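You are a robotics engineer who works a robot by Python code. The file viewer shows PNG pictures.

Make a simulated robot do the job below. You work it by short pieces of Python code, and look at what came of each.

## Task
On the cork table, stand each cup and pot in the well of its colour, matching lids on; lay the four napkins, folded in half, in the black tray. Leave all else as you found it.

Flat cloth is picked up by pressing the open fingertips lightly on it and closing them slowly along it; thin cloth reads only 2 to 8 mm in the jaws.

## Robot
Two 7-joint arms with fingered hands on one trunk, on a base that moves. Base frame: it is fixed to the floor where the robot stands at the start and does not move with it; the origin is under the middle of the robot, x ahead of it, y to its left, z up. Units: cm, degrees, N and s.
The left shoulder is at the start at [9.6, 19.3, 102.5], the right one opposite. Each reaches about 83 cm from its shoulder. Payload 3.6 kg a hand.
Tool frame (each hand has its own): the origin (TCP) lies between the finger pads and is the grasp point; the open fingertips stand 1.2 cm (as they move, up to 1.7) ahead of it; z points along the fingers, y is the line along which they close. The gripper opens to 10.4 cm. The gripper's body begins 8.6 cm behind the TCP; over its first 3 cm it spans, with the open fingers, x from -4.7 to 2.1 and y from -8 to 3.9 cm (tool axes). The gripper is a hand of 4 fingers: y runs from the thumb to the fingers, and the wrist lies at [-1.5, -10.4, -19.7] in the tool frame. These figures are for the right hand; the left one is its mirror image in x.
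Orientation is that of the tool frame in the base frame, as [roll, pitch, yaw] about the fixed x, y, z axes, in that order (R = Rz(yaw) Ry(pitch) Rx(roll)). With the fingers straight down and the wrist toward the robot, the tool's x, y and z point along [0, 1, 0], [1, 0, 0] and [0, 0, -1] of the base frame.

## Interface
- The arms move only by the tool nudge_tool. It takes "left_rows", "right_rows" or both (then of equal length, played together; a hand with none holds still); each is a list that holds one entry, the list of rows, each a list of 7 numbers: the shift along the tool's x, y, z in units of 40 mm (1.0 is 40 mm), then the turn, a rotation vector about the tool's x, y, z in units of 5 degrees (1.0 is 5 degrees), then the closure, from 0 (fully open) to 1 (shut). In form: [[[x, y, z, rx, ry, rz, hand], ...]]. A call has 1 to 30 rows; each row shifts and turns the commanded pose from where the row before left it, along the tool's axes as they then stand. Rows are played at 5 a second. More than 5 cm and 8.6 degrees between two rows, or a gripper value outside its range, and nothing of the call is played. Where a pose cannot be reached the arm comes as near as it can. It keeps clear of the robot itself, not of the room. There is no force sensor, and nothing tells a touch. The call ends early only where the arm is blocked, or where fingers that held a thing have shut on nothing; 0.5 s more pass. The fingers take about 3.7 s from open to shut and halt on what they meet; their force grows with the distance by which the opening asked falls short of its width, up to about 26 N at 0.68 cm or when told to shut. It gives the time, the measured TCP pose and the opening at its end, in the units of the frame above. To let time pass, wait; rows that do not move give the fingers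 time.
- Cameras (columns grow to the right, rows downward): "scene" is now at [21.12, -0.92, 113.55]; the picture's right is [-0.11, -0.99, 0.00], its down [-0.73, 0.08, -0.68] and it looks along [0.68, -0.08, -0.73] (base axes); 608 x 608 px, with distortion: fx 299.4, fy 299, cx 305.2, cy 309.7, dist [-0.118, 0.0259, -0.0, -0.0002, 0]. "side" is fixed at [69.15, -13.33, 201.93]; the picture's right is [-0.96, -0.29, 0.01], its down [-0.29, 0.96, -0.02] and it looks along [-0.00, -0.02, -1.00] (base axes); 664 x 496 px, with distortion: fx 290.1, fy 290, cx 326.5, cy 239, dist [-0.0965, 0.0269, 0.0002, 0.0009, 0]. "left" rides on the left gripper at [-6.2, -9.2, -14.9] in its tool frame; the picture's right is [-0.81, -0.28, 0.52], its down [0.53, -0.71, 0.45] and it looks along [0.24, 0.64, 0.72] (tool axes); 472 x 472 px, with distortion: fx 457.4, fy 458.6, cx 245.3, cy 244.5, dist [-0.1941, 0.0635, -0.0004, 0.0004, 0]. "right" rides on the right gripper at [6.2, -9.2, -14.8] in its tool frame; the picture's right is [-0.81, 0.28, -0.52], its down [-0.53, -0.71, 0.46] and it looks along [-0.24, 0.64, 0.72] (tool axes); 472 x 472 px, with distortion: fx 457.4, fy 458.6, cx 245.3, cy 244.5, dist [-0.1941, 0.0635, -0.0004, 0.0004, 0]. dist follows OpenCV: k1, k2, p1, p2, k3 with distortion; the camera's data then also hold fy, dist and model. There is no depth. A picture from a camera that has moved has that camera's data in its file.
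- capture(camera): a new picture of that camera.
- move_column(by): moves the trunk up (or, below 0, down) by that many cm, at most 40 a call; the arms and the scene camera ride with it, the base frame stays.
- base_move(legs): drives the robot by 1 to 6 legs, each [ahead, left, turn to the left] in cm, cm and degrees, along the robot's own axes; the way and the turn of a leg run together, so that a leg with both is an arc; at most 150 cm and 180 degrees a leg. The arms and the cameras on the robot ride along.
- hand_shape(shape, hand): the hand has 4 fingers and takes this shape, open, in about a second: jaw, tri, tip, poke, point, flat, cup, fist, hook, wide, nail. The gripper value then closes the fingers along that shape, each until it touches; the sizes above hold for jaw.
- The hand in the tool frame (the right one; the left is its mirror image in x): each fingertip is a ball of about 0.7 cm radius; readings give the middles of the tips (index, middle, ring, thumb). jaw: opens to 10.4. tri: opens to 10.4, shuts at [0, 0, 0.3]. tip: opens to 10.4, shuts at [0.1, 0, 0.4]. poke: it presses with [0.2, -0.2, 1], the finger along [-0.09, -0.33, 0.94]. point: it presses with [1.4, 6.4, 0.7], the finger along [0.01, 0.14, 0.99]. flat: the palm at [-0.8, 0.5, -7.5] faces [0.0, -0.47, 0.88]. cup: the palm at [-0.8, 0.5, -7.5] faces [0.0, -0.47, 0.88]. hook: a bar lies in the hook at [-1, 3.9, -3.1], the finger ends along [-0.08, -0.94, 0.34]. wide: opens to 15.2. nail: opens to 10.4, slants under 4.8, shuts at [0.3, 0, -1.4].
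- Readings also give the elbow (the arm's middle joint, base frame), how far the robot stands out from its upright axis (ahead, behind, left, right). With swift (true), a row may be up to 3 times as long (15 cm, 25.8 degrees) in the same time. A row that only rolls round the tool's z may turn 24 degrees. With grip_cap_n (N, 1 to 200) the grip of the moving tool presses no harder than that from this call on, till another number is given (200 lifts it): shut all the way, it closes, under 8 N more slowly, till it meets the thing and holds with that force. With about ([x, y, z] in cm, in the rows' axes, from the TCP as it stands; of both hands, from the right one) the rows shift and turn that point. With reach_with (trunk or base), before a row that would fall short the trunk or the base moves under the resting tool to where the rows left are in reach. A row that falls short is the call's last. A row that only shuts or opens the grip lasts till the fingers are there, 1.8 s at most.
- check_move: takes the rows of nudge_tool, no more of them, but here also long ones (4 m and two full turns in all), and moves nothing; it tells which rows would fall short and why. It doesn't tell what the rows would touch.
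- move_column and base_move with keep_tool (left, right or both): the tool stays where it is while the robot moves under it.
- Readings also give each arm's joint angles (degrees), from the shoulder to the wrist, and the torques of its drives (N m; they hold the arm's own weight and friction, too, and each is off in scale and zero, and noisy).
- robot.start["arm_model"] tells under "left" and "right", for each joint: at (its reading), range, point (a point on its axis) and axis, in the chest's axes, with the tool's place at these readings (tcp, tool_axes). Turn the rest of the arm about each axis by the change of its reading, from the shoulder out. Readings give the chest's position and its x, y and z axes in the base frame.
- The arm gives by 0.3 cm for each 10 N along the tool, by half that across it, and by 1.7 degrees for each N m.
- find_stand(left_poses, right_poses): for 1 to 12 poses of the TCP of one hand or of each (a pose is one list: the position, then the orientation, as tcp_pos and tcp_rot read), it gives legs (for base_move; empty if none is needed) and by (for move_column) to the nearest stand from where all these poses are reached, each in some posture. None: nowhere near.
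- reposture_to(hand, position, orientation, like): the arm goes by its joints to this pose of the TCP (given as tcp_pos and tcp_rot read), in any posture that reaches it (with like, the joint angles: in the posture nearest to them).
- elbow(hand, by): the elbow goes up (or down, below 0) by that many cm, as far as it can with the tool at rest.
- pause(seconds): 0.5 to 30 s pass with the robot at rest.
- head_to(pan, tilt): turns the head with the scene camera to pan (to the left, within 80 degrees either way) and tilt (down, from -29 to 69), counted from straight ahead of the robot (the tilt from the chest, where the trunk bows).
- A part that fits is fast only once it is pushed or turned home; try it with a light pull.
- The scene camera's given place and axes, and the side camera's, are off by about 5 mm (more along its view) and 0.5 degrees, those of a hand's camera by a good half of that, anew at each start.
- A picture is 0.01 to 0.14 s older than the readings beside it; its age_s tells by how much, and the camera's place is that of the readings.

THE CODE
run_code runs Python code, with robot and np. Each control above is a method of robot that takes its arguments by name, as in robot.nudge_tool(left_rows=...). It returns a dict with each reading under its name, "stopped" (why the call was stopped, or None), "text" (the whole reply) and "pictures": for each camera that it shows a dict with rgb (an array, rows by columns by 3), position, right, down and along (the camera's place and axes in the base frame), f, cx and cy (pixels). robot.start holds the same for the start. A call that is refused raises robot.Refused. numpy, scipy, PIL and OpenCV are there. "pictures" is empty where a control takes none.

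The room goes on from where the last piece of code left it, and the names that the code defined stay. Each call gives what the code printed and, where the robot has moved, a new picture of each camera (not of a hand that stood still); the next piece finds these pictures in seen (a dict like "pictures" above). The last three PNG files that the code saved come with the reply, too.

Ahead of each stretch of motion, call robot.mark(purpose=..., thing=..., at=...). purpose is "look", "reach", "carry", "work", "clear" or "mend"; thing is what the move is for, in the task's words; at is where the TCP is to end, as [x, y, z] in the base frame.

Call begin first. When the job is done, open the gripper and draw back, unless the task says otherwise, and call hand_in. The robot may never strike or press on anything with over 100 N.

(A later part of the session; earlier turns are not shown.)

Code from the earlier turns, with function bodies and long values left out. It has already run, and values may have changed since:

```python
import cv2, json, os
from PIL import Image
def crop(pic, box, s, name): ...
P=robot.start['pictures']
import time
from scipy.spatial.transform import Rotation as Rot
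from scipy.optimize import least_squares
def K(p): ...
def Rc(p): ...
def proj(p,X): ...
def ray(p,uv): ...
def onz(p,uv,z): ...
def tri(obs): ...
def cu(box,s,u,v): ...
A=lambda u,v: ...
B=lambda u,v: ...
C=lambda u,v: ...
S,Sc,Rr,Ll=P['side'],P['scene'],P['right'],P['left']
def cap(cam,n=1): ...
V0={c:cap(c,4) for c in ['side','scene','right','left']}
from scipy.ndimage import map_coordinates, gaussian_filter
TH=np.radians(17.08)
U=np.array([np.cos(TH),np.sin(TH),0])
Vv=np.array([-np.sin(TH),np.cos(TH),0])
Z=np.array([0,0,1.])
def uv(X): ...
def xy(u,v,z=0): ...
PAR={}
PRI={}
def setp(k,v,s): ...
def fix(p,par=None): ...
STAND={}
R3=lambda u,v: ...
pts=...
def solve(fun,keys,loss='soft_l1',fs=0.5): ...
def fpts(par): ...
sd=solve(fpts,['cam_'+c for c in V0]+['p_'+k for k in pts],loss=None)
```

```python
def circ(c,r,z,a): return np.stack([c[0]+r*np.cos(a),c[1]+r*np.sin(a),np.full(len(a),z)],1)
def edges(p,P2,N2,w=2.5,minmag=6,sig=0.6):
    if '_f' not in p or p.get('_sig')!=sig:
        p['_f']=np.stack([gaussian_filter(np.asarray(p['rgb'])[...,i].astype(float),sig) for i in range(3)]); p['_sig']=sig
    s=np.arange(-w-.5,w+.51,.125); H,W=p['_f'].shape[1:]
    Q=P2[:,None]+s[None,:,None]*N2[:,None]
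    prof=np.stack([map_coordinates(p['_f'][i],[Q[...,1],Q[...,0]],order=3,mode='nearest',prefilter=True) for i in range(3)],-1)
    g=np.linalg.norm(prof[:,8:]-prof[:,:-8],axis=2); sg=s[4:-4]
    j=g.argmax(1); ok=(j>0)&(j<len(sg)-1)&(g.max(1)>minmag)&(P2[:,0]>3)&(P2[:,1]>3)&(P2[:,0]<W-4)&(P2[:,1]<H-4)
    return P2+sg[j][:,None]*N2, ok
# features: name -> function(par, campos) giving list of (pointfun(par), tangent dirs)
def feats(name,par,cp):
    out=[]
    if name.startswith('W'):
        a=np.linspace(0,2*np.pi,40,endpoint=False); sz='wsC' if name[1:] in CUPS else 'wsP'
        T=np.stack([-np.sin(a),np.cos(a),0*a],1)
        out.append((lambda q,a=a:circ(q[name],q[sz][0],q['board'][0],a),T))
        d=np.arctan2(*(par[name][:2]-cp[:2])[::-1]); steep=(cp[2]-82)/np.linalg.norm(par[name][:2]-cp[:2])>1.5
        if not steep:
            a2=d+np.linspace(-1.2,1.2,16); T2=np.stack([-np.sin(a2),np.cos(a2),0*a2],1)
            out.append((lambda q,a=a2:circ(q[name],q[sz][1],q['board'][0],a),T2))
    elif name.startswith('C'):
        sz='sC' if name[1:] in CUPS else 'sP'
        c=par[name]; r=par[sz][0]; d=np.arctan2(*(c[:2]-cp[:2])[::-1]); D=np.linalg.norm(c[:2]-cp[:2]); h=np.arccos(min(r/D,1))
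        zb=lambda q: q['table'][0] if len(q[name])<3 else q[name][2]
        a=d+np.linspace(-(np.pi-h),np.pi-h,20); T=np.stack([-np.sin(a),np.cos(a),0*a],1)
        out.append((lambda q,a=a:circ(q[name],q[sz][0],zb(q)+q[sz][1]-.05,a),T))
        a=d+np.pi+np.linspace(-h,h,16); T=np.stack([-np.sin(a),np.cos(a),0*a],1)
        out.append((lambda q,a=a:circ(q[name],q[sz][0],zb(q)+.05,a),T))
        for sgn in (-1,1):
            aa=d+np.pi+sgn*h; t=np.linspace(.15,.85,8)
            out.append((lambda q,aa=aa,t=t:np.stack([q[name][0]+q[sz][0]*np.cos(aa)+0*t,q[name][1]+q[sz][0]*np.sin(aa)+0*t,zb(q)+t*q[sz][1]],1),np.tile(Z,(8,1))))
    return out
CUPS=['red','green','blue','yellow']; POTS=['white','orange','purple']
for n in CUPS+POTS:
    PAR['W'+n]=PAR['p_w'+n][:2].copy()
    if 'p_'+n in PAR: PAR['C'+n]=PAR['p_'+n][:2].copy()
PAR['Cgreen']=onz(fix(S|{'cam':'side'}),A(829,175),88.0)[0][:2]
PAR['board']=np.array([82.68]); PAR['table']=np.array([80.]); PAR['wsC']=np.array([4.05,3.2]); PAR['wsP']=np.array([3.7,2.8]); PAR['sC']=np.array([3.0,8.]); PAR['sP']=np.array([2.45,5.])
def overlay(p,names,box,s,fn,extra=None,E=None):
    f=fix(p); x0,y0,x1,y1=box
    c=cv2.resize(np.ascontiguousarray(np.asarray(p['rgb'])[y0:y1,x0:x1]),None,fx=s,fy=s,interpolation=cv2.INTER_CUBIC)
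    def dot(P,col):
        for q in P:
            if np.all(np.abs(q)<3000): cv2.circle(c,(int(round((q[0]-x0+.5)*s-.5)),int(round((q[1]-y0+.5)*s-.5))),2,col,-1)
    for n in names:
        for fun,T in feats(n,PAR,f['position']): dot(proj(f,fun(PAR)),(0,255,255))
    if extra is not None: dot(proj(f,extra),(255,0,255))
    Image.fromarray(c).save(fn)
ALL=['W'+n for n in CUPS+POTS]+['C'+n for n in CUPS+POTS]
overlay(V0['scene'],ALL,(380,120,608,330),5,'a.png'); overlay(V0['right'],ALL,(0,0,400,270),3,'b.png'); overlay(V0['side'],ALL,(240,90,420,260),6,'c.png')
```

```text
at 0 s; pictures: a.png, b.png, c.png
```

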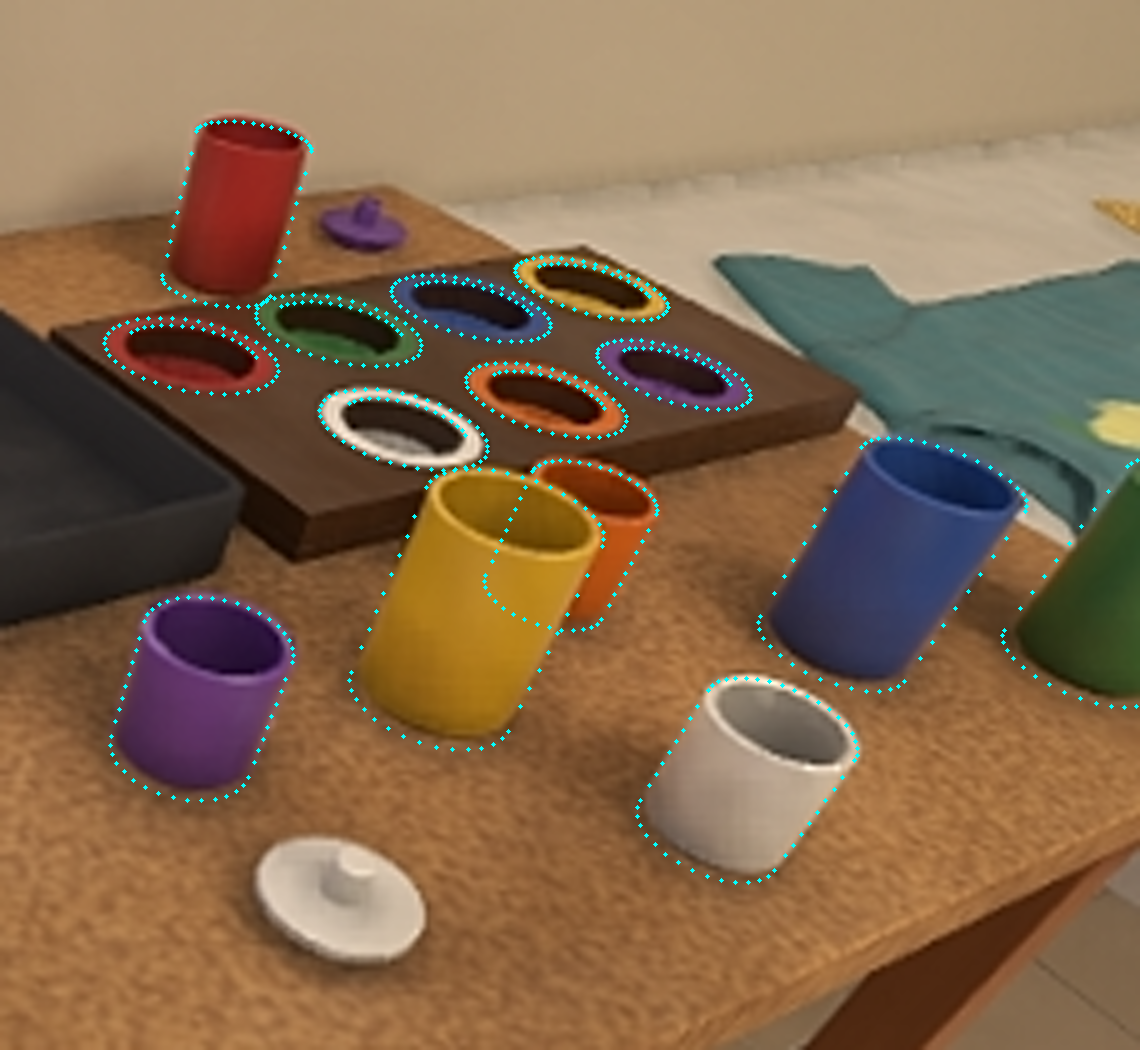

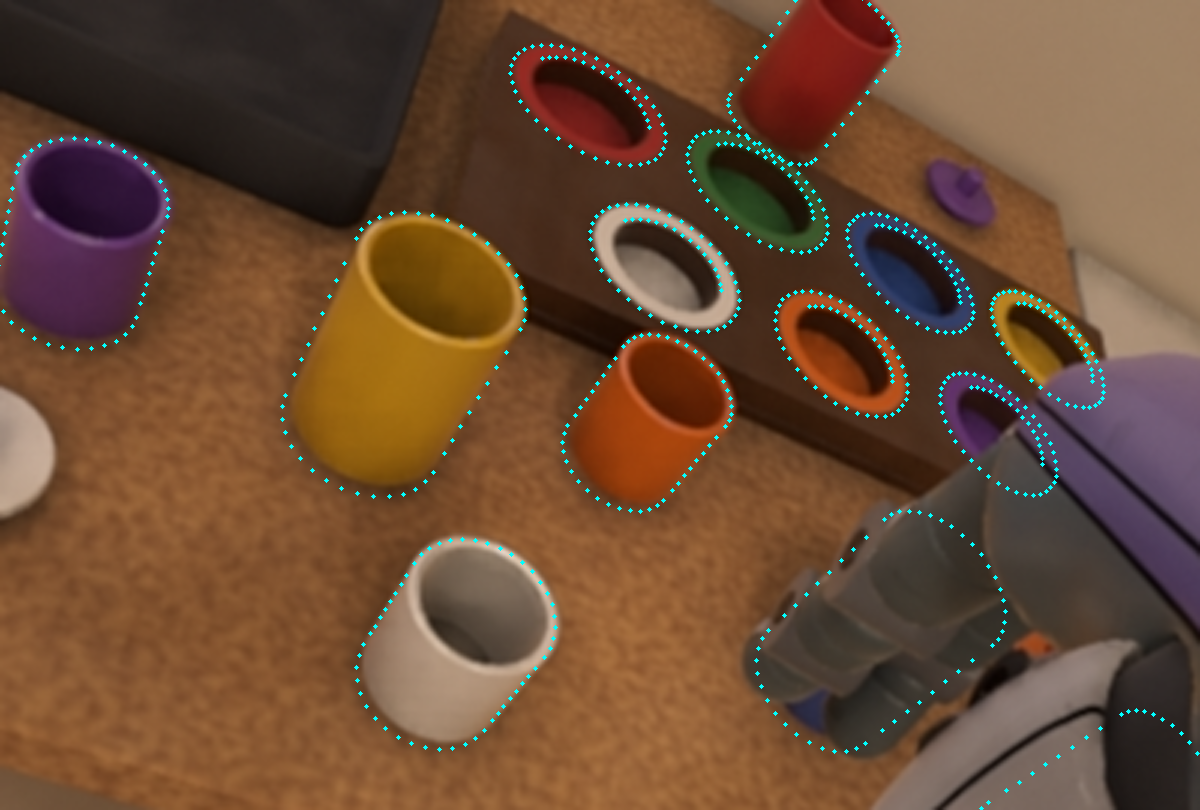

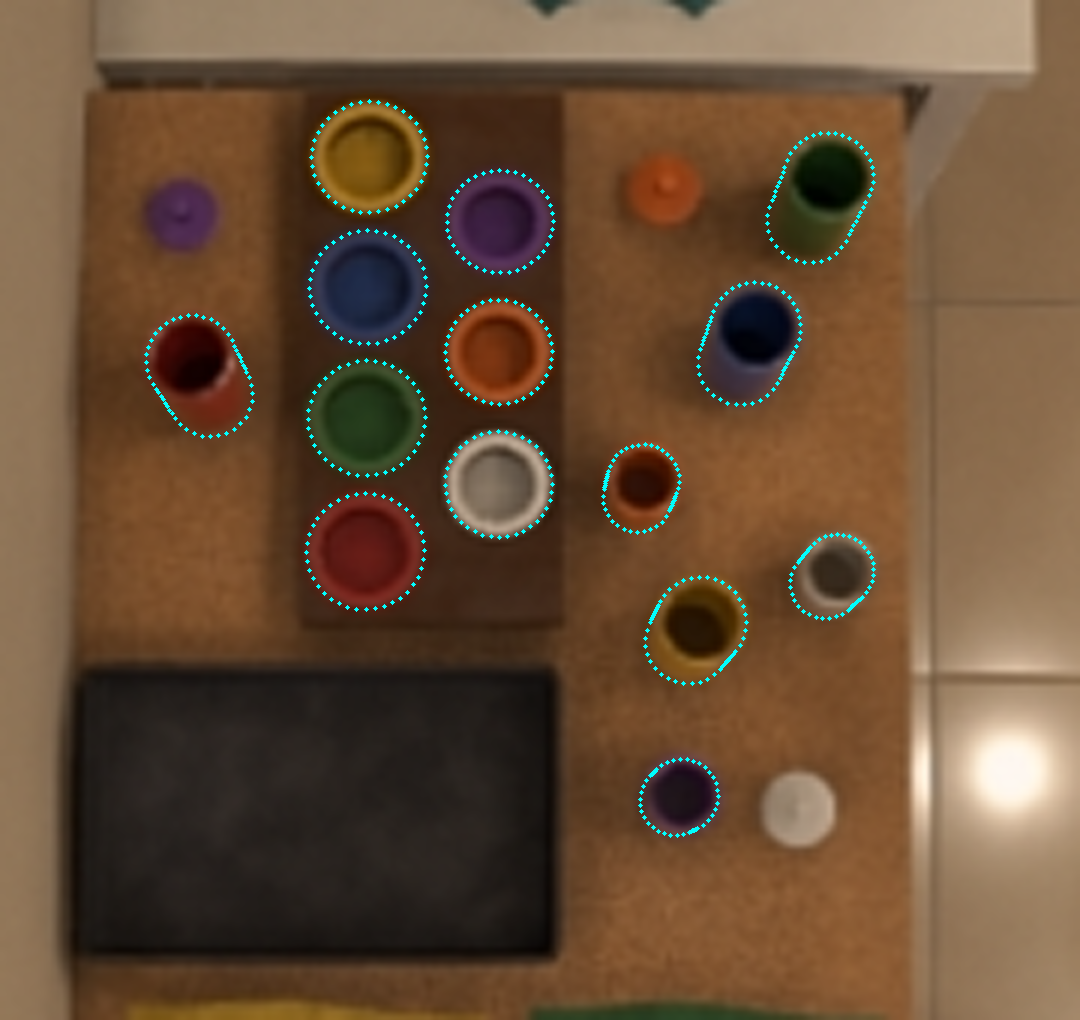

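```python
OBS=[]  # frozen observations: (view, fun, edgepts, normals, weight)
def measure(p,names,w=2.5,minmag=6,wt=1.0,mask=None):
    f=fix(p); out=[]
    for n in names:
        for fun,T in feats(n,PAR,f['position']):
            X=fun(PAR); P2=proj(f,X); t=proj(f,X+0.01*T)-P2; t/=np.linalg.norm(t,axis=1,keepdims=True); N=np.c_[-t[:,1],t[:,0]]
            if not np.all(np.isfinite(P2)) or np.abs(P2).max()>3000: continue
            E,ok=edges(p,P2,N,w,minmag)
            if mask is not None: ok&=mask(P2,X,n)
            if ok.sum(): out.append((p,fun,E,N,ok*wt,n))
    return out
def resid(obs,par):
    F={}; r=[]
    for p,fun,E,N,w,n in obs:
        if id(p) not in F: F[id(p)]=fix(p,par)
        r.append((((proj(F[id(p)],fun(par))-E)*N).sum(1)*w)[w>0])
    return np.concatenate(r)
PAR['table']=np.array([80.3]); PAR['sC']=np.array([2.8,7.8]); PAR['sP']=np.array([2.35,4.75]); PAR['wsC']=np.array([3.95,3.05]); PAR['wsP']=np.array([3.6,2.7])
vis0={'side':ALL,'scene':[n for n in ALL if n!='Corange'],'right':[n for n in ALL if n not in('Cblue','Cgreen','Wyellow','Wpurple')]}
def fpn(par):
    F={c:fix(V0[c],par) for c in V0}; r=[]
    for k,o in pts.items():
        if k[0]!='n': continue
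        for c,u in o: r+=list((proj(F[c],par['p_'+k])[0]-u)/0.6)
    w=[par['p_'+k][2] for k in pts if k[0]=='n']; r+=list((np.array(w)-np.mean(w))/0.25)
    return np.array(r)
keys=['cam_'+c for c in V0]+ALL+['board','table','wsC','wsP','sC','sP']+['p_'+k for k in pts if k[0]=='n']
for it in range(3):
    obs0=sum([measure(V0[c],vis0[c],w=2.0 if it<1 else 1.5) for c in vis0],[])
    sd=solve(lambda par:np.r_[resid(obs0,par),fpn(par)],keys,loss='cauchy',fs=.5)
for k in keys[:24]: print(k,PAR[k],sd[k], uv([*PAR[k],0])[:2] if k[0] in 'WC' else '')
print(np.std(resid(obs0,PAR)),np.median(np.abs(resid(obs0,PAR))))
overlay(V0['scene'],ALL,(380,120,608,330),5,'a.png'); overlay(V0['right'],ALL,(0,0,400,270),3,'b.png')
```

```text
cam_side [ 0.14  0.11 -0.09 -0.51  0.21 -0.17] [0.32 0.31 0.48 0.16 0.19 0.17] 
cam_scene [ 0.09 -0.3   1.16  0.15  0.11 -0.33] [0.21 0.19 0.27 0.09 0.14 0.13] 
cam_right [ 0.09  0.08 -0.03 -0.13  0.04  0.15] [0.17 0.17 0.26 0.12 0.13 0.13] 
cam_left [-0.1   0.13 -0.04 -0.09 -0.09  0.01] [0.17 0.17 0.29 0.18 0.19 0.2 ] 
Wred [ 85.54 -34.75] [0.4  0.21] [ 71.56 -58.35]
Wgreen [ 88.27 -43.67] [0.43 0.24] [ 71.55 -67.67]
Wblue [ 90.97 -52.58] [0.45 0.28] [ 71.51 -76.98]
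Wyellow [ 93.67 -61.55] [0.47 0.33] [ 71.46 -86.35]
Wwhite [ 78.15 -41.91] [0.37 0.22] [ 62.4  -63.02]
Worange [ 80.87 -50.82] [0.39 0.26] [ 62.37 -72.33]
Wpurple [ 83.56 -59.77] [0.42 0.31] [ 62.32 -81.67]
Cred [ 99.79 -42.69] [0.49 0.25] [ 82.85 -70.12]
Cgreen [ 62.46 -67.18] [0.33 0.33] [ 39.97 -82.56]
Cblue [ 64.21 -55.63] [0.32 0.27] [ 45.03 -72.04]
Cyellow [ 62.32 -35.93] [0.29 0.19] [ 49.02 -52.65]
Cwhite [ 54.28 -42.72] [0.26 0.2 ] [ 39.34 -56.78]
Corange [ 68.78 -44.62] [0.33 0.22] [ 52.64 -62.85]
Cpurple [ 59.94 -24.84] [0.28 0.17] [ 50.   -41.35]
board [82.76] [0.34] 
table [80.54] [0.34] 
wsC [3.96 2.96] [0.03 0.04] 
wsP [3.57 2.6 ] [0.03 0.04] 
sC [2.82 7.62] [0.03 0.06] 
sP [2.45 4.57] [0.02 0.05] 
0.4361101639743991 0.14252141607317242
at 0 s; pictures: a.png, b.png
```

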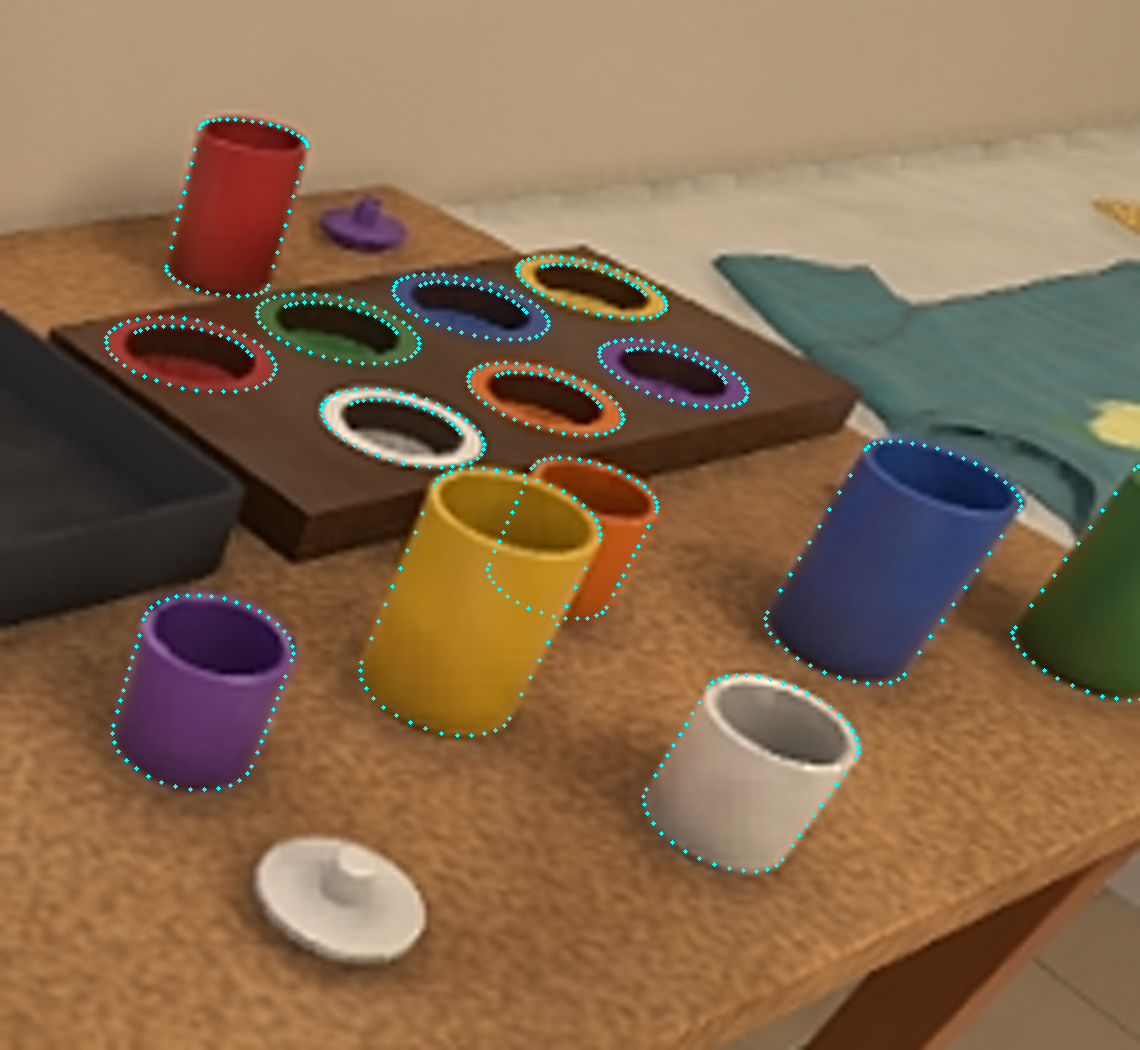

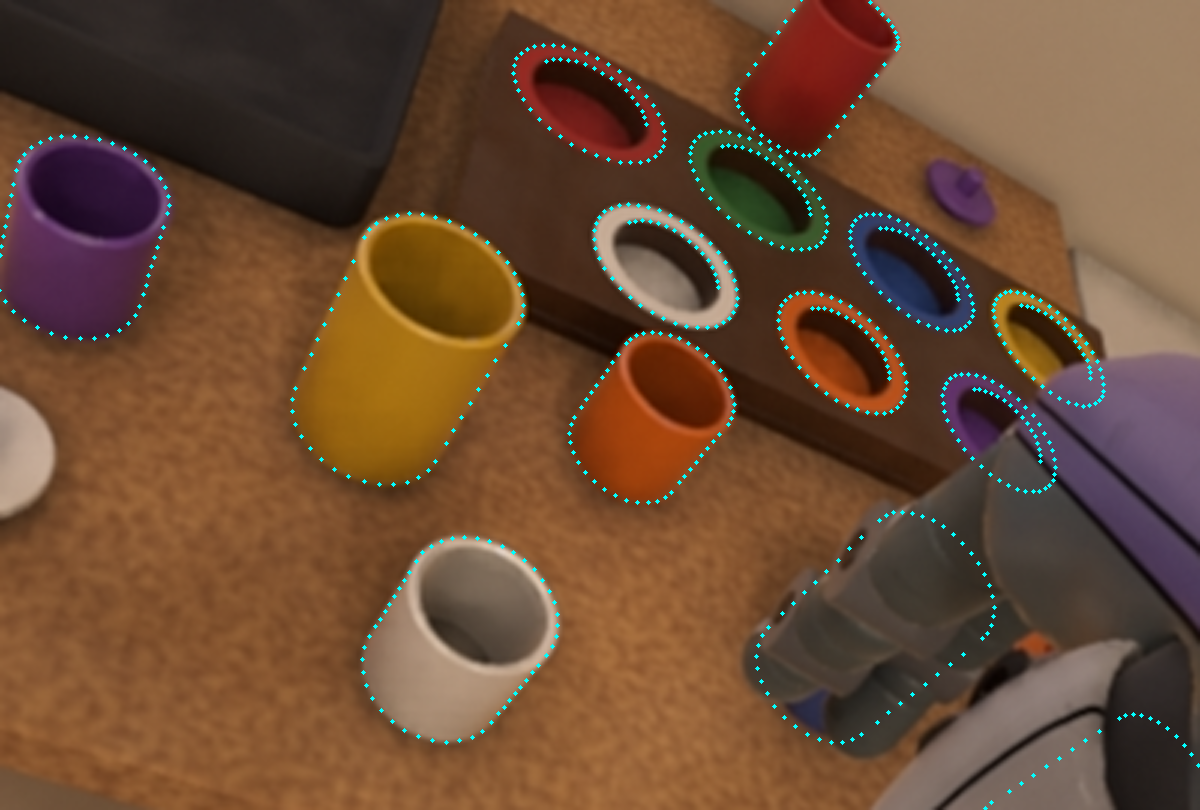

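```python
FS,FC,FR,FL=[fix(V0[c]) for c in ['side','scene','right','left']]
zt=80.4
print('table corners',uv(onz(FS,[A(88,92),A(905,95),B(75,880),B(912,300),A(910,600)],zt)))
print('near edge scene',uv(onz(FC,[(0,533),(300,425),(600,287)],zt)))
print('tray top corners',uv(onz(FS,[A(76,667),A(558,667),A(558,957),A(72,957)],84)))
print('tray near right top',uv(tri([(FS,A(558,667)),(FC,C(243,488))])[0]))
print('board',uv(onz(FS,[A(303,95),A(565,92),A(565,628),A(300,628)],82.76)))
print('lids white,orange,purple',uv(onz(FS,[A(799,809),A(665,189),A(182,215)],81.2)))
print('lid white',uv(tri([(FS,A(799,809)),(FC,C(340,900))])[0]), 'knob',uv(onz(FC,[C(357,860)],82.5)))
print('lid purple',uv(tri([(FS,A(182,215)),(FC,C(362,228)),(FR,R3(961,194))])[0]))
print('legs',uv(onz(FC,[(191,557),(190,541),(472,420),(466,413),(158,581),(509,432)],0)))
print('wheels',onz(FC,[(338,584),(380,581),(213,602),(256,595)],8), onz(FS,[(340+252/4,130+578/4)],8))
print('body', onz(FS,[(340+745/4,130+790/4)],100))
for n,c in dict(yellow=[(128,103),(487,119),(480,472),(125,458)],green=[(531,108),(885,122),(875,467),(523,460)],blue=[(133,507),(485,517),(478,857),(128,842)],red=[(530,508),(522,848)]).items():
    print(n,uv(onz(FS,[B(*q) for q in c],80.7)).tolist())
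crop(V0['scene'],(280,140,460,280),6,'a.png')
crop(V0['left'],(180,0,472,220),4,'b.png')
crop(V0['scene'],(420,275,480,325),16,'c.png')
```

```text
table corners [[ 91.98 -92.39  80.4 ]
 [ 33.05 -92.56  80.4 ]
 [ 92.28  28.63  80.4 ]
 [ 33.01 -13.23  80.4 ]
 [ 33.15 -55.59  80.4 ]]
near edge scene [[ 33.37  18.23  80.4 ]
 [ 32.81 -12.31  80.4 ]
 [ 32.81 -71.41  80.4 ]]
tray top corners [[ 91.09 -50.07  84.  ]
 [ 58.17 -50.11  84.  ]
 [ 58.12 -30.38  84.  ]
 [ 91.19 -30.27  84.  ]]
tray near right top [ 58.3  -49.94  84.37]
board [[ 76.16 -90.89  82.76]
 [ 57.72 -91.17  82.76]
 [ 57.65 -53.    82.76]
 [ 75.9  -52.94  82.76]]
lids white,orange,purple [[ 41.23 -40.68  81.2 ]
 [ 50.55 -84.82  81.2 ]
 [ 84.82 -82.81  81.2 ]]
lid white [ 41.27 -40.64  81.17] knob [[ 41.6  -40.94  82.5 ]]
lid purple [ 84.84 -82.83  81.14]
legs [[ 35.74  23.46   0.  ]
 [ 40.11  22.9    0.  ]
 [ 35.67 -87.42   0.  ]
 [ 39.08 -87.23  -0.  ]
 [ 33.26  33.96   0.  ]
 [ 24.97 -97.86   0.  ]]
wheels [[ 16.85 -10.1    8.  ]
 [ 15.99 -21.66   8.  ]
 [ 16.25  23.59   8.  ]
 [ 16.79  12.14   8.  ]] [[11.04 -8.8   8.  ]]
body [[-12.35  -5.5  100.  ]]
yellow [[88.04165102352552, -26.99413968707728, 80.7], [62.9460609762247, -25.975195917791407, 80.7], [63.38084561981677, -1.241835116988195, 80.7], [88.28773636076657, -2.0670119968083016, 80.7]]
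green [[59.88245887258114, -26.749448229564514, 80.7], [35.05435811358843, -25.79543304397324, 80.7], [35.60476752885788, -1.4754803714947438, 80.70000000000002], [60.37512407848475, -2.0925261381661038, 80.7]]
blue [[87.74441551143101, 1.4023498369565788, 80.7], [63.0262482699902, 1.9447918808964924, 80.7], [63.49969151651706, 26.477436435142547, 80.7], [88.35963949155473, 25.60083497743528, 80.7]]
red [[59.87669368163562, 1.3050615855842929, 80.7], [60.383160881310125, 25.818544835884786, 80.7]]
at 0 s; pictures: a.png, b.png, c.png
```

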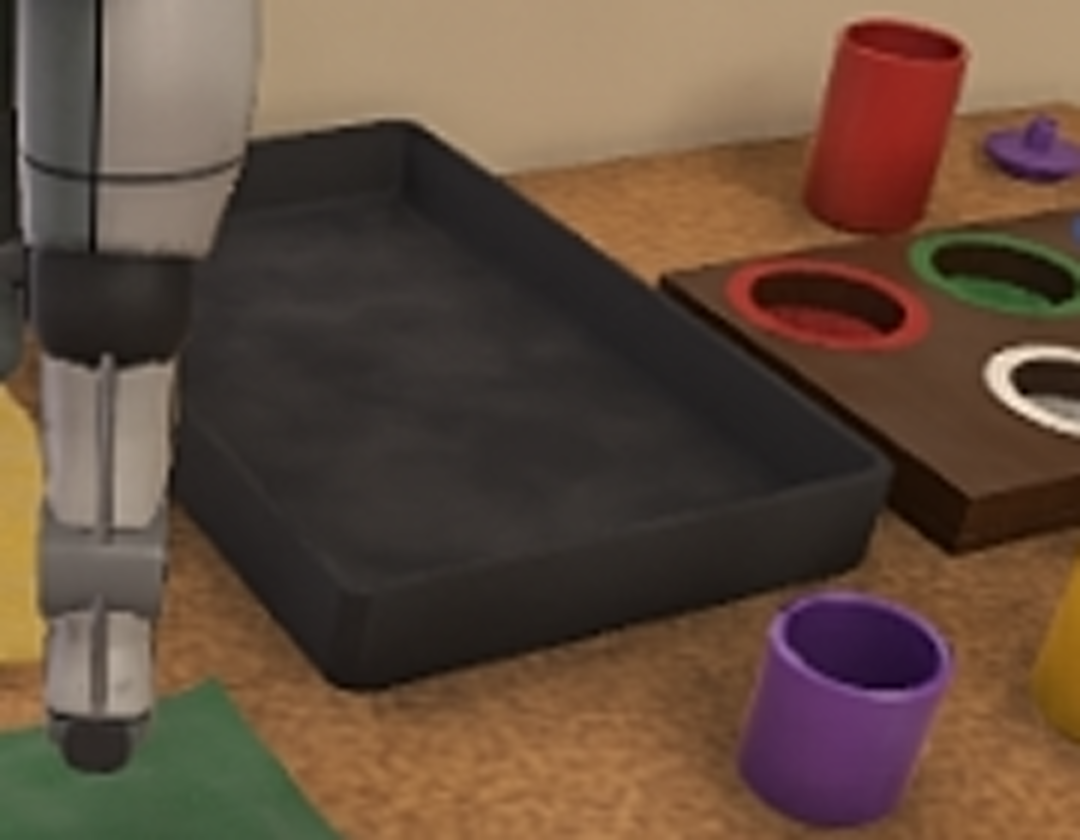

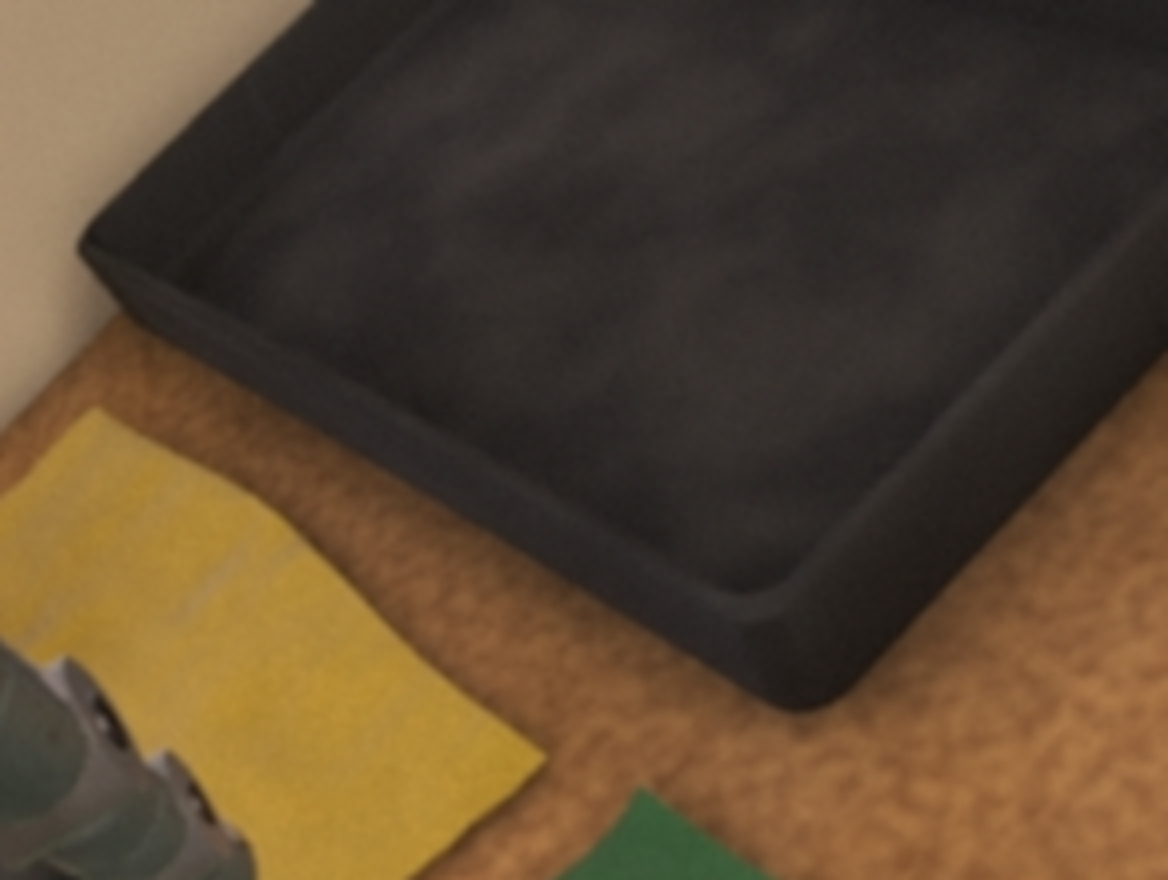

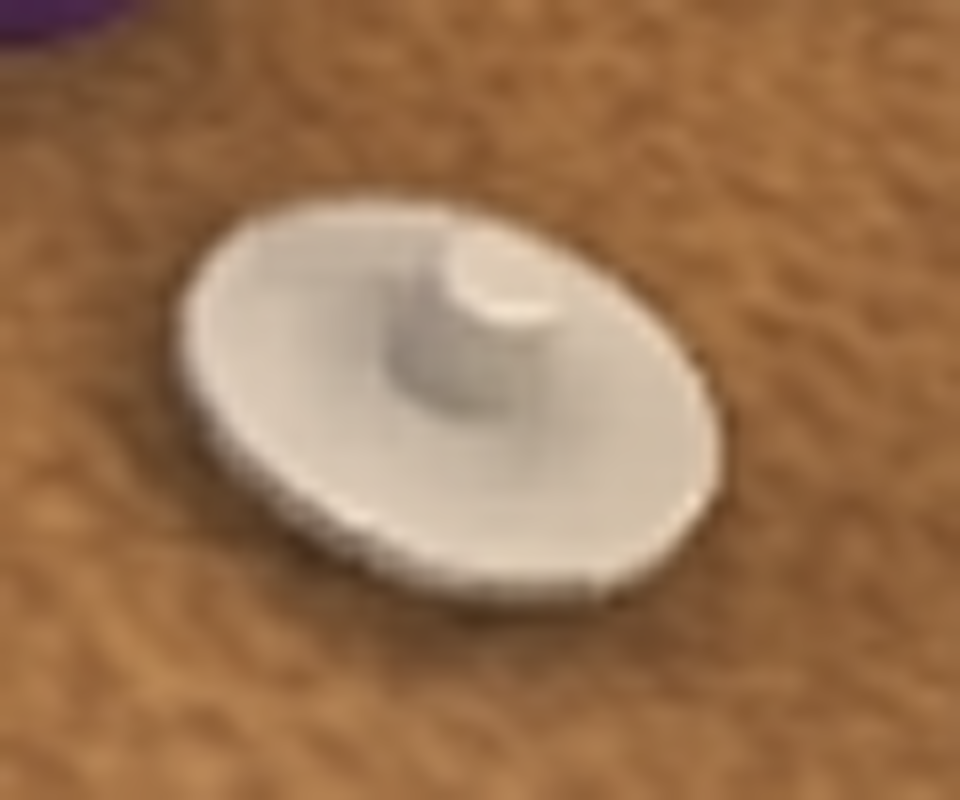

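```python
AM=robot.start['arm_model']
def rod(a,t):
    x,y,z=a; c,s=np.cos(t),np.sin(t); C_=1-c
    return np.array([[c+x*x*C_,x*y*C_-z*s,x*z*C_+y*s],[y*x*C_+z*s,c+y*y*C_,y*z*C_-x*s],[z*x*C_-y*s,z*y*C_+x*s,c+z*z*C_]])
MOD={}
for h in ['left','right']:
    m=AM[h]; ax=np.array(m['axis']); ax/=np.linalg.norm(ax,axis=1,keepdims=True)
    Rt=np.array(m['tool_axes']).T; u_,_,v_=np.linalg.svd(Rt)
    MOD[h]=dict(at=np.array(m['at']),rng=np.array(m['range']),pt=np.array(m['point']),ax=ax,tcp=np.array(m['tcp']),R=u_@v_)
def fk(h,q,jac=False):
    m=MOD[h]; R=np.eye(3); t=np.zeros(3); P=[];Ax=[]
    for i in range(7):
        P.append(R@m['pt'][i]+t); Ax.append(R@m['ax'][i])
        Ri=rod(m['ax'][i],np.radians(q[i]-m['at'][i])); t=t+R@(m['pt'][i]-Ri@m['pt'][i]); R=R@Ri
    p=R@m['tcp']+t; Rt=R@m['R']; P=np.array(P); Ax=np.array(Ax)
    if jac: return p,Rt,P,np.vstack([np.cross(Ax,p-P).T,Ax.T])
    return p,Rt,P
def ik(h,p,R,q0,it=60,center=0.0):
    m=MOD[h]; q=np.array(q0,float); lo,hi=m['rng'].T
    for k in range(it):
        pp,RR,P,J=fk(h,q,True)
        e=np.r_[p-pp,20*Rot.from_matrix(R@RR.T).as_rotvec()]; J=J*np.r_[1,1,1,20,20,20][:,None]
        n=np.linalg.norm(e)
        if n<0.02 and (center==0 or k>it*.6): break
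        if n>8: e*=8/n
        free=np.ones(7,bool)
        for _ in range(3):
            Jf=J*free; Ji=Jf.T@np.linalg.inv(Jf@Jf.T+np.eye(6)*(0.5 if n<2 else 6)); dq=Ji@e
            if center and k<it*.6:
                g=-(np.exp((q-hi)/15)-np.exp((lo-q)/15))*center*free; dq+=g-Ji@(Jf@g)
            qn=q+np.degrees(dq); bad=((qn<lo+1)|(qn>hi-1))&free
            if not bad.any(): break
            free&=~bad
        q=np.clip(qn,lo+1,hi-1)
    pp,RR,P=fk(h,q)
    return q,np.linalg.norm(np.r_[p-pp,20*Rot.from_matrix(R@RR.T).as_rotvec()]),P
def Rdown(yaw,tilt=0,side=0):
    # yaw: heading of tool y, measured from table's u axis; tilt: fingers lean along +y ; side: lean along +x
    a=TH+np.radians(yaw); y=np.array([np.cos(a),np.sin(a),0]); z=-Z; x=np.cross(y,z)
    return np.stack([x,y,z],1)@rod([1,0,0],-np.radians(tilt))@rod([0,1,0],np.radians(side))
def chest_at(u,v,hd=0,cx=7.96,cz=103.65,bow=36.65):
    Rz=rod([0,0,1],TH+np.radians(hd)); return xy(u,v)+Rz@np.array([cx,0,cz]), Rz@rod([0,1,0],np.radians(bow))
def margin(h,q): r=MOD[h]['rng']; return np.minimum(q-r[:,0],r[:,1]-q).min()
r0=robot.start
cp,cR=np.array(r0['chest position']),np.array(r0['chest axes']).T
for h in MOD:
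    p,R,P=fk(h,r0[h+'_joint angles']); print(cp+cR@p,(P@cR.T+cp).round(1).tolist())
def pose(u,v,z,yaw=0,tilt=0,side=0): return [*map(float,xy(u,v,z)),*map(float,Rot.from_matrix(Rdown(yaw,tilt,side)).as_euler('xyz',degrees=True))]
T=[(39.3,-56.8,84),(40,-82.6,86.5),(50,-41.3,84),(84.8,-82.8,82),(82.85,-70.1,86.5),(71.5,-58.3,87),(71.5,-86.3,95),(41.3,-40.6,82)]
print(robot.find_stand(right_poses=[pose(*t) for t in T]))
print(robot.find_stand(right_poses=[pose(*t) for t in T[:2]+T[3:7]]))
```

```text
[48.39 -2.84 97.24] [[9.6, 12.5, 102.5], [9.6, 19.3, 102.5], [17.8, 22.5, 105.5], [37.8, 27.4, 113.4], [39.6, 18.1, 115.3], [37.9, -1.4, 117.0], [41.2, -1.4, 112.6]]
[ 35.94 -47.06 102.61] [[9.6, -12.5, 102.5], [9.6, -19.3, 102.5], [5.3, -25.1, 108.4], [-2.2, -40.1, 122.7], [6.4, -44.3, 123.9], [25.5, -48.5, 122.3], [28.8, -48.5, 117.9]]
{'stopped': None, 'text': 'legs: None\nby: None', 'legs': None, 'by': None, 'pictures': {}}
{'stopped': None, 'text': 'legs: [[37.5, -15.0, 0.0], [0.0, 0.0, 30.0]]\nby: 20.0', 'legs': [[37.5, -15.0, 0.0], [0.0, 0.0, 30.0]], 'by': 20.0, 'pictures': {}}
at 0 s; pictures: scene, side
```

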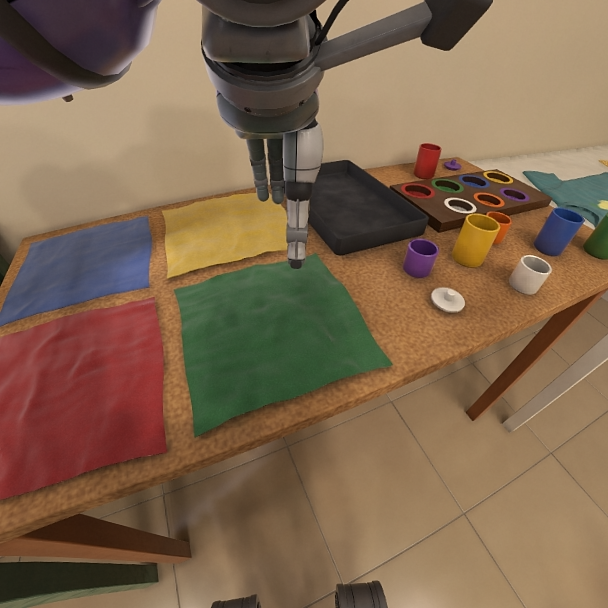

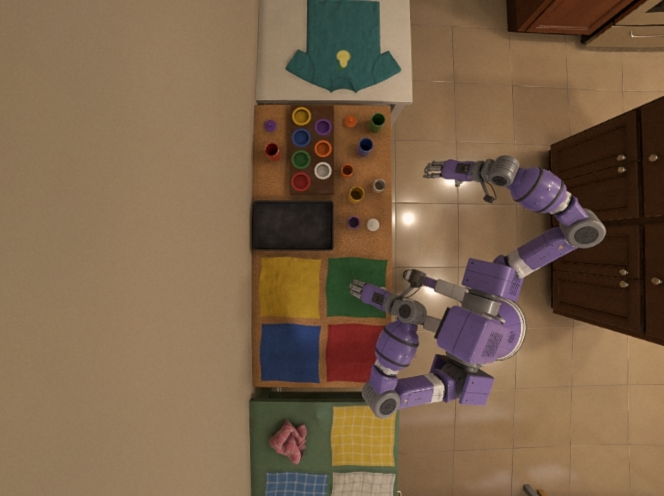

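```python
SEEDS={'right':[[60,50,-20,80,0,40,90],[20,40,0,90,-60,40,120],[100,60,40,90,-80,60,160],[72,141,-37,111,-39,49,163],[80,20,60,90,-70,-90,-90]]}
rng=np.random.default_rng(0)
def allsol(h,p,R,ch,n=12):
    pc=ch[1].T@(p-ch[0]); Rr_=ch[1].T@R; out=[]; lo,hi=MOD[h]['rng'].T
    for i in range(n):
        q,e,P=ik(h,pc,Rr_,lo+(hi-lo)*(.15+.7*rng.random(7)),it=50,center=.3)
        if e<.05: out.append((margin(h,q),q,P@ch[1].T+ch[0]))
    return sorted(out,key=lambda s:-s[0])
t0=time.time()
ch=chest_at(15,-50,0,6,113.6,24)
for t in T:
    s=allsol('right',xy(*t),Rdown(0),ch)
    print(t)
    seenq=[]
    for m,q,P in s:
        if any(np.abs(q-x).max()<25 for x in seenq): continue
        seenq.append(q); print('   ',round(m),q.round(),uv(P[3]).round())
print(time.time()-t0)
```

```text
(39.3, -56.8, 84)
(40, -82.6, 86.5)
(50, -41.3, 84)
    18 [ 117.   -1. -111.  126.   51.  -96.  131.] [ 54. -66. 113.]
    5 [  24.  -18.  -53.  126.  -42. -108.   27.] [ 24. -57.  84.]
(84.8, -82.8, 82)
    58 [ 97.  45. -80.  60.  68. -47.  21.] [ 46. -89. 106.]
    45 [ 72.  24. -12.  60.  28. -70.  -3.] [ 46. -82.  96.]
    29 [ 74.   6.  23.  60.   0. -75. -23.] [ 48. -74.  95.]
    17 [ 110.   44. -107.   60.  -98.   37. -155.] [ 47. -89. 110.]
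    14 [117.  -9. 121.  60. 110.  45. 111.] [ 54. -67. 113.]
    10 [103. -13.  93.  60. 128.  58. 120.] [ 53. -65. 107.]
    5 [-57. 142.  45.  60. 102. -25.  25.] [ 49. -87. 115.]
    2 [  72.   18.    1.   60. -162.   73.  170.] [ 47. -79.  95.]
(82.85, -70.1, 86.5)
    57 [104.  40. -87.  79.  57. -58.  47.] [ 48. -87. 109.]
    39 [ 80.  31. -43.  79.  36. -76.  29.] [ 47. -84.  99.]
    29 [ 69.  10.  -8.  79.  11. -86.   6.] [ 47. -74.  93.]
    3 [-54. 144.  56.  79.  72. -41.  58.] [ 49. -85. 117.]
    2 [ -53.  145.   55.   79. -107.   40. -122.] [ 49. -85. 117.]
    1 [ 77. -22.  37.  79. 152.  80. 151.] [ 48. -59.  97.]
(71.5, -58.3, 87)
    32 [ 94.  37. -77. 108.  41. -83.  70.] [ 48. -86. 104.]
    17 [ 68.  23. -42. 108.  22. -98.  45.] [ 45. -80.  93.]
    1 [-56. 146.  66. 108.  53. -63.  88.] [ 50. -85. 116.]
(71.5, -86.3, 95)
    43 [117.  74. -90. 101.  73. -60.  32.] [ 34. -98. 113.]
    37 [-29. 110.  47. 101.  80. -48.  36.] [ 34. -98. 119.]
    34 [ 68.  62. -25. 101.  59. -81.  22.] [ 36. -96. 103.]
    26 [-12. 121.  21. 101.  88. -35.  38.] [ 35. -96. 125.]
    25 [ -11.  122.   19.  101.  -90.   33. -142.] [ 35. -95. 125.]
    10 [  62.   31.    8.  101.   32. -105.   -1.] [ 41. -86.  94.]
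    3 [  77.   -3.   39.  101.  -13. -112.  -43.] [ 49. -69.  96.]
(41.3, -40.6, 82)
    9 [ 113.  -14. -114.  131.   54. -104.  148.] [ 52. -59. 111.]
    8 [ 116.  -15. -115.  131. -125.  102.  -30.] [ 52. -58. 112.]
    7 [   3.  -16.  -65.  131.  123.   99. -151.] [ 14. -58.  85.]
    7 [  2. -16. -64. 131. -58. -98.  28.] [ 13. -58.  85.]
0.7129819393157959
at 0 s; pictures: none, as the robot has not moved
```

```python
for h in MOD:
    p,R,P,J=fk(h,np.zeros(7),True); print(h,p,'\n',R,'\n',P,'\n',J[3:].T)
import multiprocessing; print(multiprocessing.cpu_count())
```

```text
left [ -1.52  17.75 -82.03] 
 [[-0.   0.8 -0.6]
 [ 1.   0.  -0. ]
 [-0.  -0.6 -0.8]] 
 [[  2.    12.46   0.  ]
 [  2.    19.26   0.  ]
 [  2.    19.25  -9.36]
 [  4.91  19.26 -31.2 ]
 [  2.    19.26 -40.42]
 [  2.    19.26 -60.  ]
 [  2.01  19.25 -65.5 ]] 
 [[ 0. -1.  0.]
 [ 1.  0.  0.]
 [-0. -0.  1.]
 [ 0. -1.  0.]
 [-0.  0.  1.]
 [ 0. -1.  0.]
 [-0.  0.  1.]]
right [ -1.54 -17.77 -82.03] 
 [[-0.   0.8 -0.6]
 [ 1.   0.  -0. ]
 [-0.  -0.6 -0.8]] 
 [[  2.   -12.46   0.  ]
 [  2.   -19.26   0.  ]
 [  2.   -19.25  -9.36]
 [  4.92 -19.26 -31.2 ]
 [  2.   -19.26 -40.41]
 [  2.   -19.26 -60.  ]
 [  1.99 -19.26 -65.5 ]] 
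 [[ 0. -1.  0.]
 [-1.  0. -0.]
 [ 0. -0. -1.]
 [ 0. -1.  0.]
 [-0. -0. -1.]
 [ 0. -1.  0.]
 [-0. -0. -1.]]
2
at 0 s; pictures: none, as the robot has not moved
```

```python
Z0={h:fk(h,np.zeros(7)) for h in MOD}
E0=np.array([2.915,0,-31.2]); F0=np.array([-2.915,0,-28.8])
def RyV(a): c,s=np.cos(a),np.sin(a); return np.array([[c,0,s],[0,1,0],[-s,0,c]])
_q4=np.radians(np.linspace(11,144,400)); _d=np.array([np.linalg.norm(E0+RyV(-a)@F0) for a in _q4])
def aik(h,p,R,ch,ns=36):
    """all solutions over swivel: returns q (N,7), elbow (N,3) base frame, wrist"""
    s=1 if h=='left' else -1
    pc=ch[1].T@(p-ch[0]); Rc_=ch[1].T@R; p0,R0,P0=Z0[h]
    Rw=Rc_@R0.T; w=pc-Rw@(p0-P0[5]); sh=P0[1]; d=np.linalg.norm(w-sh)
    if d>_d[0] or d<_d[-1]: return np.zeros((0,7)),np.zeros((0,3)),ch[0]+ch[1]@w
    q4=np.interp(-d,-_d,_q4); w0=E0+RyV(-q4)@F0; a=w0/np.linalg.norm(w0); b=(w-sh)/d
    def fr(x):
        r=np.array([0,0,1.]) if abs(x[2])<.95 else np.array([1.,0,0]); y=np.cross(r,x); y/=np.linalg.norm(y); return np.stack([x,y,np.cross(x,y)],1)
    ph=np.linspace(0,2*np.pi,ns,endpoint=False); c,sn=np.cos(ph),np.sin(ph)
    Rx=np.zeros((ns,3,3)); Rx[:,0,0]=1; Rx[:,1,1]=c; Rx[:,2,2]=c; Rx[:,1,2]=-sn; Rx[:,2,1]=sn
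    Rs=fr(b)@Rx@fr(a).T
    # Rs=Ry(A)Rx(B)Rz(C)
    B_=np.arcsin(np.clip(-Rs[:,1,2],-1,1)); A_=np.arctan2(Rs[:,0,2],Rs[:,2,2]); C_=np.arctan2(Rs[:,1,0],Rs[:,1,1])
    M=np.transpose(Rs@RyV(-q4),(0,2,1))@Rw
    b6=np.arccos(np.clip(M[:,2,2],-1,1)); a5=np.arctan2(M[:,1,2],M[:,0,2]); c7=np.arctan2(M[:,2,1],-M[:,2,0])
    el=(sh+Rs@E0)@ch[1].T+ch[0]; Q=[]
    for (A1,B1,C1) in [(A_,B_,C_),(A_+np.pi,np.pi-B_,C_+np.pi)]:
        for (a1,b1,c1) in [(a5,b6,c7),(a5+np.pi,-b6,c7+np.pi)]:
            Q.append(np.stack([-A1,s*B1,s*C1,q4+0*A1,s*a1,-b1,s*c1],1))
    Q=(np.degrees(np.vstack(Q))+180)%360-180
    return Q,np.tile(el,(4,1)),ch[0]+ch[1]@w
def best(h,p,R,ch,branch=True,ns=36,elmin=97):
    Q,el,w=aik(h,p,R,ch,ns)
    if not len(Q): return -99,None,None
    r=MOD[h]['rng']; m=np.minimum(Q-r[:,0],r[:,1]-Q); m[:,3]=np.minimum(m[:,3]*1.5,(Q[:,3]-15)); m=m.min(1)
    ok=el[:,2]>elmin
    if branch: ok&=(Q[:,5]<0)&(Q[:,0]>-20)
    m=np.where(ok,m,-50); i=m.argmax(); return m[i],Q[i],el[i]
m,q,el=best('right',xy(71.5,-58.3,87),Rdown(0),ch); print(m,q,fk('right',q)[0],ch[1].T@(xy(71.5,-58.3,87)-ch[0]))
LID={'white':(41.3,-40.65),'orange':(50.55,-84.8),'purple':(84.8,-82.8)}
JOBS={}
for n in CUPS+POTS:
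    z=86.5 if n in CUPS else 84
    JOBS[n]=[(*uv([*PAR['C'+n],0])[:2],z),(*uv([*PAR['W'+n],0])[:2],z+1)]
for n in POTS: JOBS['lid'+n]=[(*LID[n],82),(*uv([*PAR['W'+n],0])[:2],87)]
def score(ch,hands=('right','left'),yaws=(-30,0,30)):
    out={}
    for n,ps in JOBS.items():
        b=(-200,)
        for h in hands:
            ms=[max((min(best(h,xy(*t),Rdown(y),ch,ns=18)[0],best(h,xy(t[0],t[1],t[2]+7),Rdown(y),ch,ns=18)[0]),y) for y in yaws) for t in ps]
            m=min(a for a,_ in ms)
            if m>b[0]: b=(round(m),h[0],[y for _,y in ms])
        out[n]=b
    return out
t0=time.time(); res=[]
for by,(cx,cz,bow) in {0:(7.96,103.65,36.65),10:(6,113.65,24),20:(3,123.65,11)}.items():
    for u in (6,12,18):
        for v in (-65,-55,-45,-35):
            o=score(chest_at(u,v,0,cx,cz,bow)); res.append((min(b[0] for b in o.values()),by,u,v,o))
for r in sorted(res,key=lambda r:-r[0])[:12]: print(r)
print(time.time()-t0)
```

```text
42.600677940850915 [111.25  37.35 -97.78 108.46  48.07 -72.4   80.18] [56.96 -8.3  -3.75] [56.95 -8.3  -3.76]
(8, 0, 6, -65, {'red': (18, 'r', [0, 30]), 'green': (19, 'l', [-30, -30]), 'blue': (16, 'l', [-30, -30]), 'yellow': (24, 'r', [30, 30]), 'white': (8, 'r', [-30, 30]), 'orange': (27, 'r', [30, 30]), 'purple': (14, 'r', [30, 30]), 'lidwhite': (8, 'r', [30, 30]), 'lidorange': (21, 'l', [-30, -30]), 'lidpurple': (19, 'r', [0, 30])})
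(5, 10, 12, -65, {'red': (40, 'r', [30, 30]), 'green': (13, 'l', [-30, -30]), 'blue': (15, 'l', [0, -30]), 'yellow': (28, 'r', [30, 30]), 'white': (7, 'r', [0, 30]), 'orange': (20, 'r', [-30, 30]), 'purple': (12, 'r', [30, 30]), 'lidwhite': (5, 'r', [30, 30]), 'lidorange': (20, 'l', [-30, -30]), 'lidpurple': (34, 'r', [0, 30])})
(5, 20, 18, -65, {'red': (40, 'r', [30, 30]), 'green': (9, 'l', [-30, -30]), 'blue': (13, 'l', [0, -30]), 'yellow': (26, 'r', [30, 30]), 'white': (5, 'r', [30, 30]), 'orange': (20, 'r', [0, 30]), 'purple': (12, 'r', [30, 30]), 'lidwhite': (8, 'r', [30, 30]), 'lidorange': (20, 'l', [-30, -30]), 'lidpurple': (28, 'r', [0, 30])})
(3, 0, 12, -65, {'red': (35, 'r', [30, 30]), 'green': (12, 'l', [-30, -30]), 'blue': (7, 'l', [30, -30]), 'yellow': (22, 'r', [30, 30]), 'white': (8, 'r', [0, 30]), 'orange': (14, 'r', [0, 30]), 'purple': (11, 'r', [30, 30]), 'lidwhite': (3, 'r', [30, 30]), 'lidorange': (18, 'l', [-30, -30]), 'lidpurple': (29, 'r', [0, 30])})
(0, 20, 18, -55, {'red': (52, 'r', [0, 30]), 'green': (0, 'l', [-30, -30]), 'blue': (12, 'l', [-30, -30]), 'yellow': (10, 'r', [0, 30]), 'white': (0, 'r', [-30, 30]), 'orange': (25, 'l', [-30, -30]), 'purple': (27, 'r', [30, 30]), 'lidwhite': (16, 'r', [30, 30]), 'lidorange': (17, 'r', [30, 30]), 'lidpurple': (37, 'r', [-30, 30])})
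(-1, 10, 18, -65, {'red': (44, 'r', [30, 30]), 'green': (4, 'l', [-30, -30]), 'blue': (7, 'l', [0, -30]), 'yellow': (16, 'r', [30, 30]), 'white': (1, 'r', [0, 0]), 'orange': (9, 'r', [-30, -30]), 'purple': (8, 'r', [30, 30]), 'lidwhite': (-1, 'r', [30, 0]), 'lidorange': (15, 'l', [-30, -30]), 'lidpurple': (14, 'r', [30, 30])})
(-2, 10, 12, -55, {'red': (47, 'r', [0, 30]), 'green': (-2, 'l', [-30, -30]), 'blue': (11, 'l', [-30, -30]), 'yellow': (15, 'r', [-30, 30]), 'white': (-1, 'l', [30, -30]), 'orange': (26, 'l', [-30, -30]), 'purple': (29, 'r', [30, 30]), 'lidwhite': (18, 'r', [30, 30]), 'lidorange': (14, 'r', [30, 30]), 'lidpurple': (37, 'r', [-30, 30])})
(-3, 0, 6, -55, {'red': (28, 'r', [0, 30]), 'green': (2, 'l', [-30, -30]), 'blue': (-3, 'l', [-30, -30]), 'yellow': (17, 'r', [0, 0]), 'white': (7, 'l', [30, -30]), 'orange': (24, 'l', [-30, -30]), 'purple': (27, 'r', [30, 30]), 'lidwhite': (24, 'r', [30, 30]), 'lidorange': (24, 'r', [30, 30]), 'lidpurple': (8, 'r', [-30, 30])})
(-3, 0, 12, -55, {'red': (32, 'r', [30, 30]), 'green': (-3, 'l', [-30, -30]), 'blue': (11, 'l', [-30, -30]), 'yellow': (8, 'r', [0, 0]), 'white': (-2, 'l', [30, -30]), 'orange': (21, 'l', [-30, -30]), 'purple': (23, 'r', [30, 30]), 'lidwhite': (17, 'r', [30, 30]), 'lidorange': (8, 'r', [30, 30]), 'lidpurple': (36, 'r', [0, 30])})
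(-5, 0, 18, -65, {'red': (28, 'l', [-30, -30]), 'green': (4, 'l', [-30, -30]), 'blue': (6, 'l', [0, -30]), 'yellow': (14, 'r', [30, 30]), 'white': (2, 'r', [0, 30]), 'orange': (7, 'r', [-30, -30]), 'purple': (6, 'r', [30, 30]), 'lidwhite': (-5, 'r', [30, 30]), 'lidorange': (13, 'l', [-30, -30]), 'lidpurple': (12, 'l', [-30, -30])})
(-8, 10, 18, -55, {'red': (49, 'r', [30, 30]), 'green': (-8, 'l', [-30, -30]), 'blue': (12, 'l', [-30, -30]), 'yellow': (3, 'r', [-30, 30]), 'white': (-1, 'l', [30, -30]), 'orange': (17, 'l', [0, -30]), 'purple': (22, 'r', [30, 30]), 'lidwhite': (9, 'r', [30, -30]), 'lidorange': (-1, 'l', [-30, -30]), 'lidpurple': (23, 'r', [0, 30])})
(-9, 0, 18, -55, {'red': (34, 'r', [30, 30]), 'green': (-9, 'l', [-30, -30]), 'blue': (12, 'l', [-30, -30]), 'yellow': (7, 'r', [-30, 0]), 'white': (-6, 'l', [30, -30]), 'orange': (9, 'l', [0, -30]), 'purple': (19, 'r', [30, 30]), 'lidwhite': (7, 'r', [30, -30]), 'lidorange': (-3, 'l', [-30, -30]), 'lidpurple': (19, 'r', [30, 30])})
1.4435319900512695
at 0 s; pictures: none, as the robot has not moved
```

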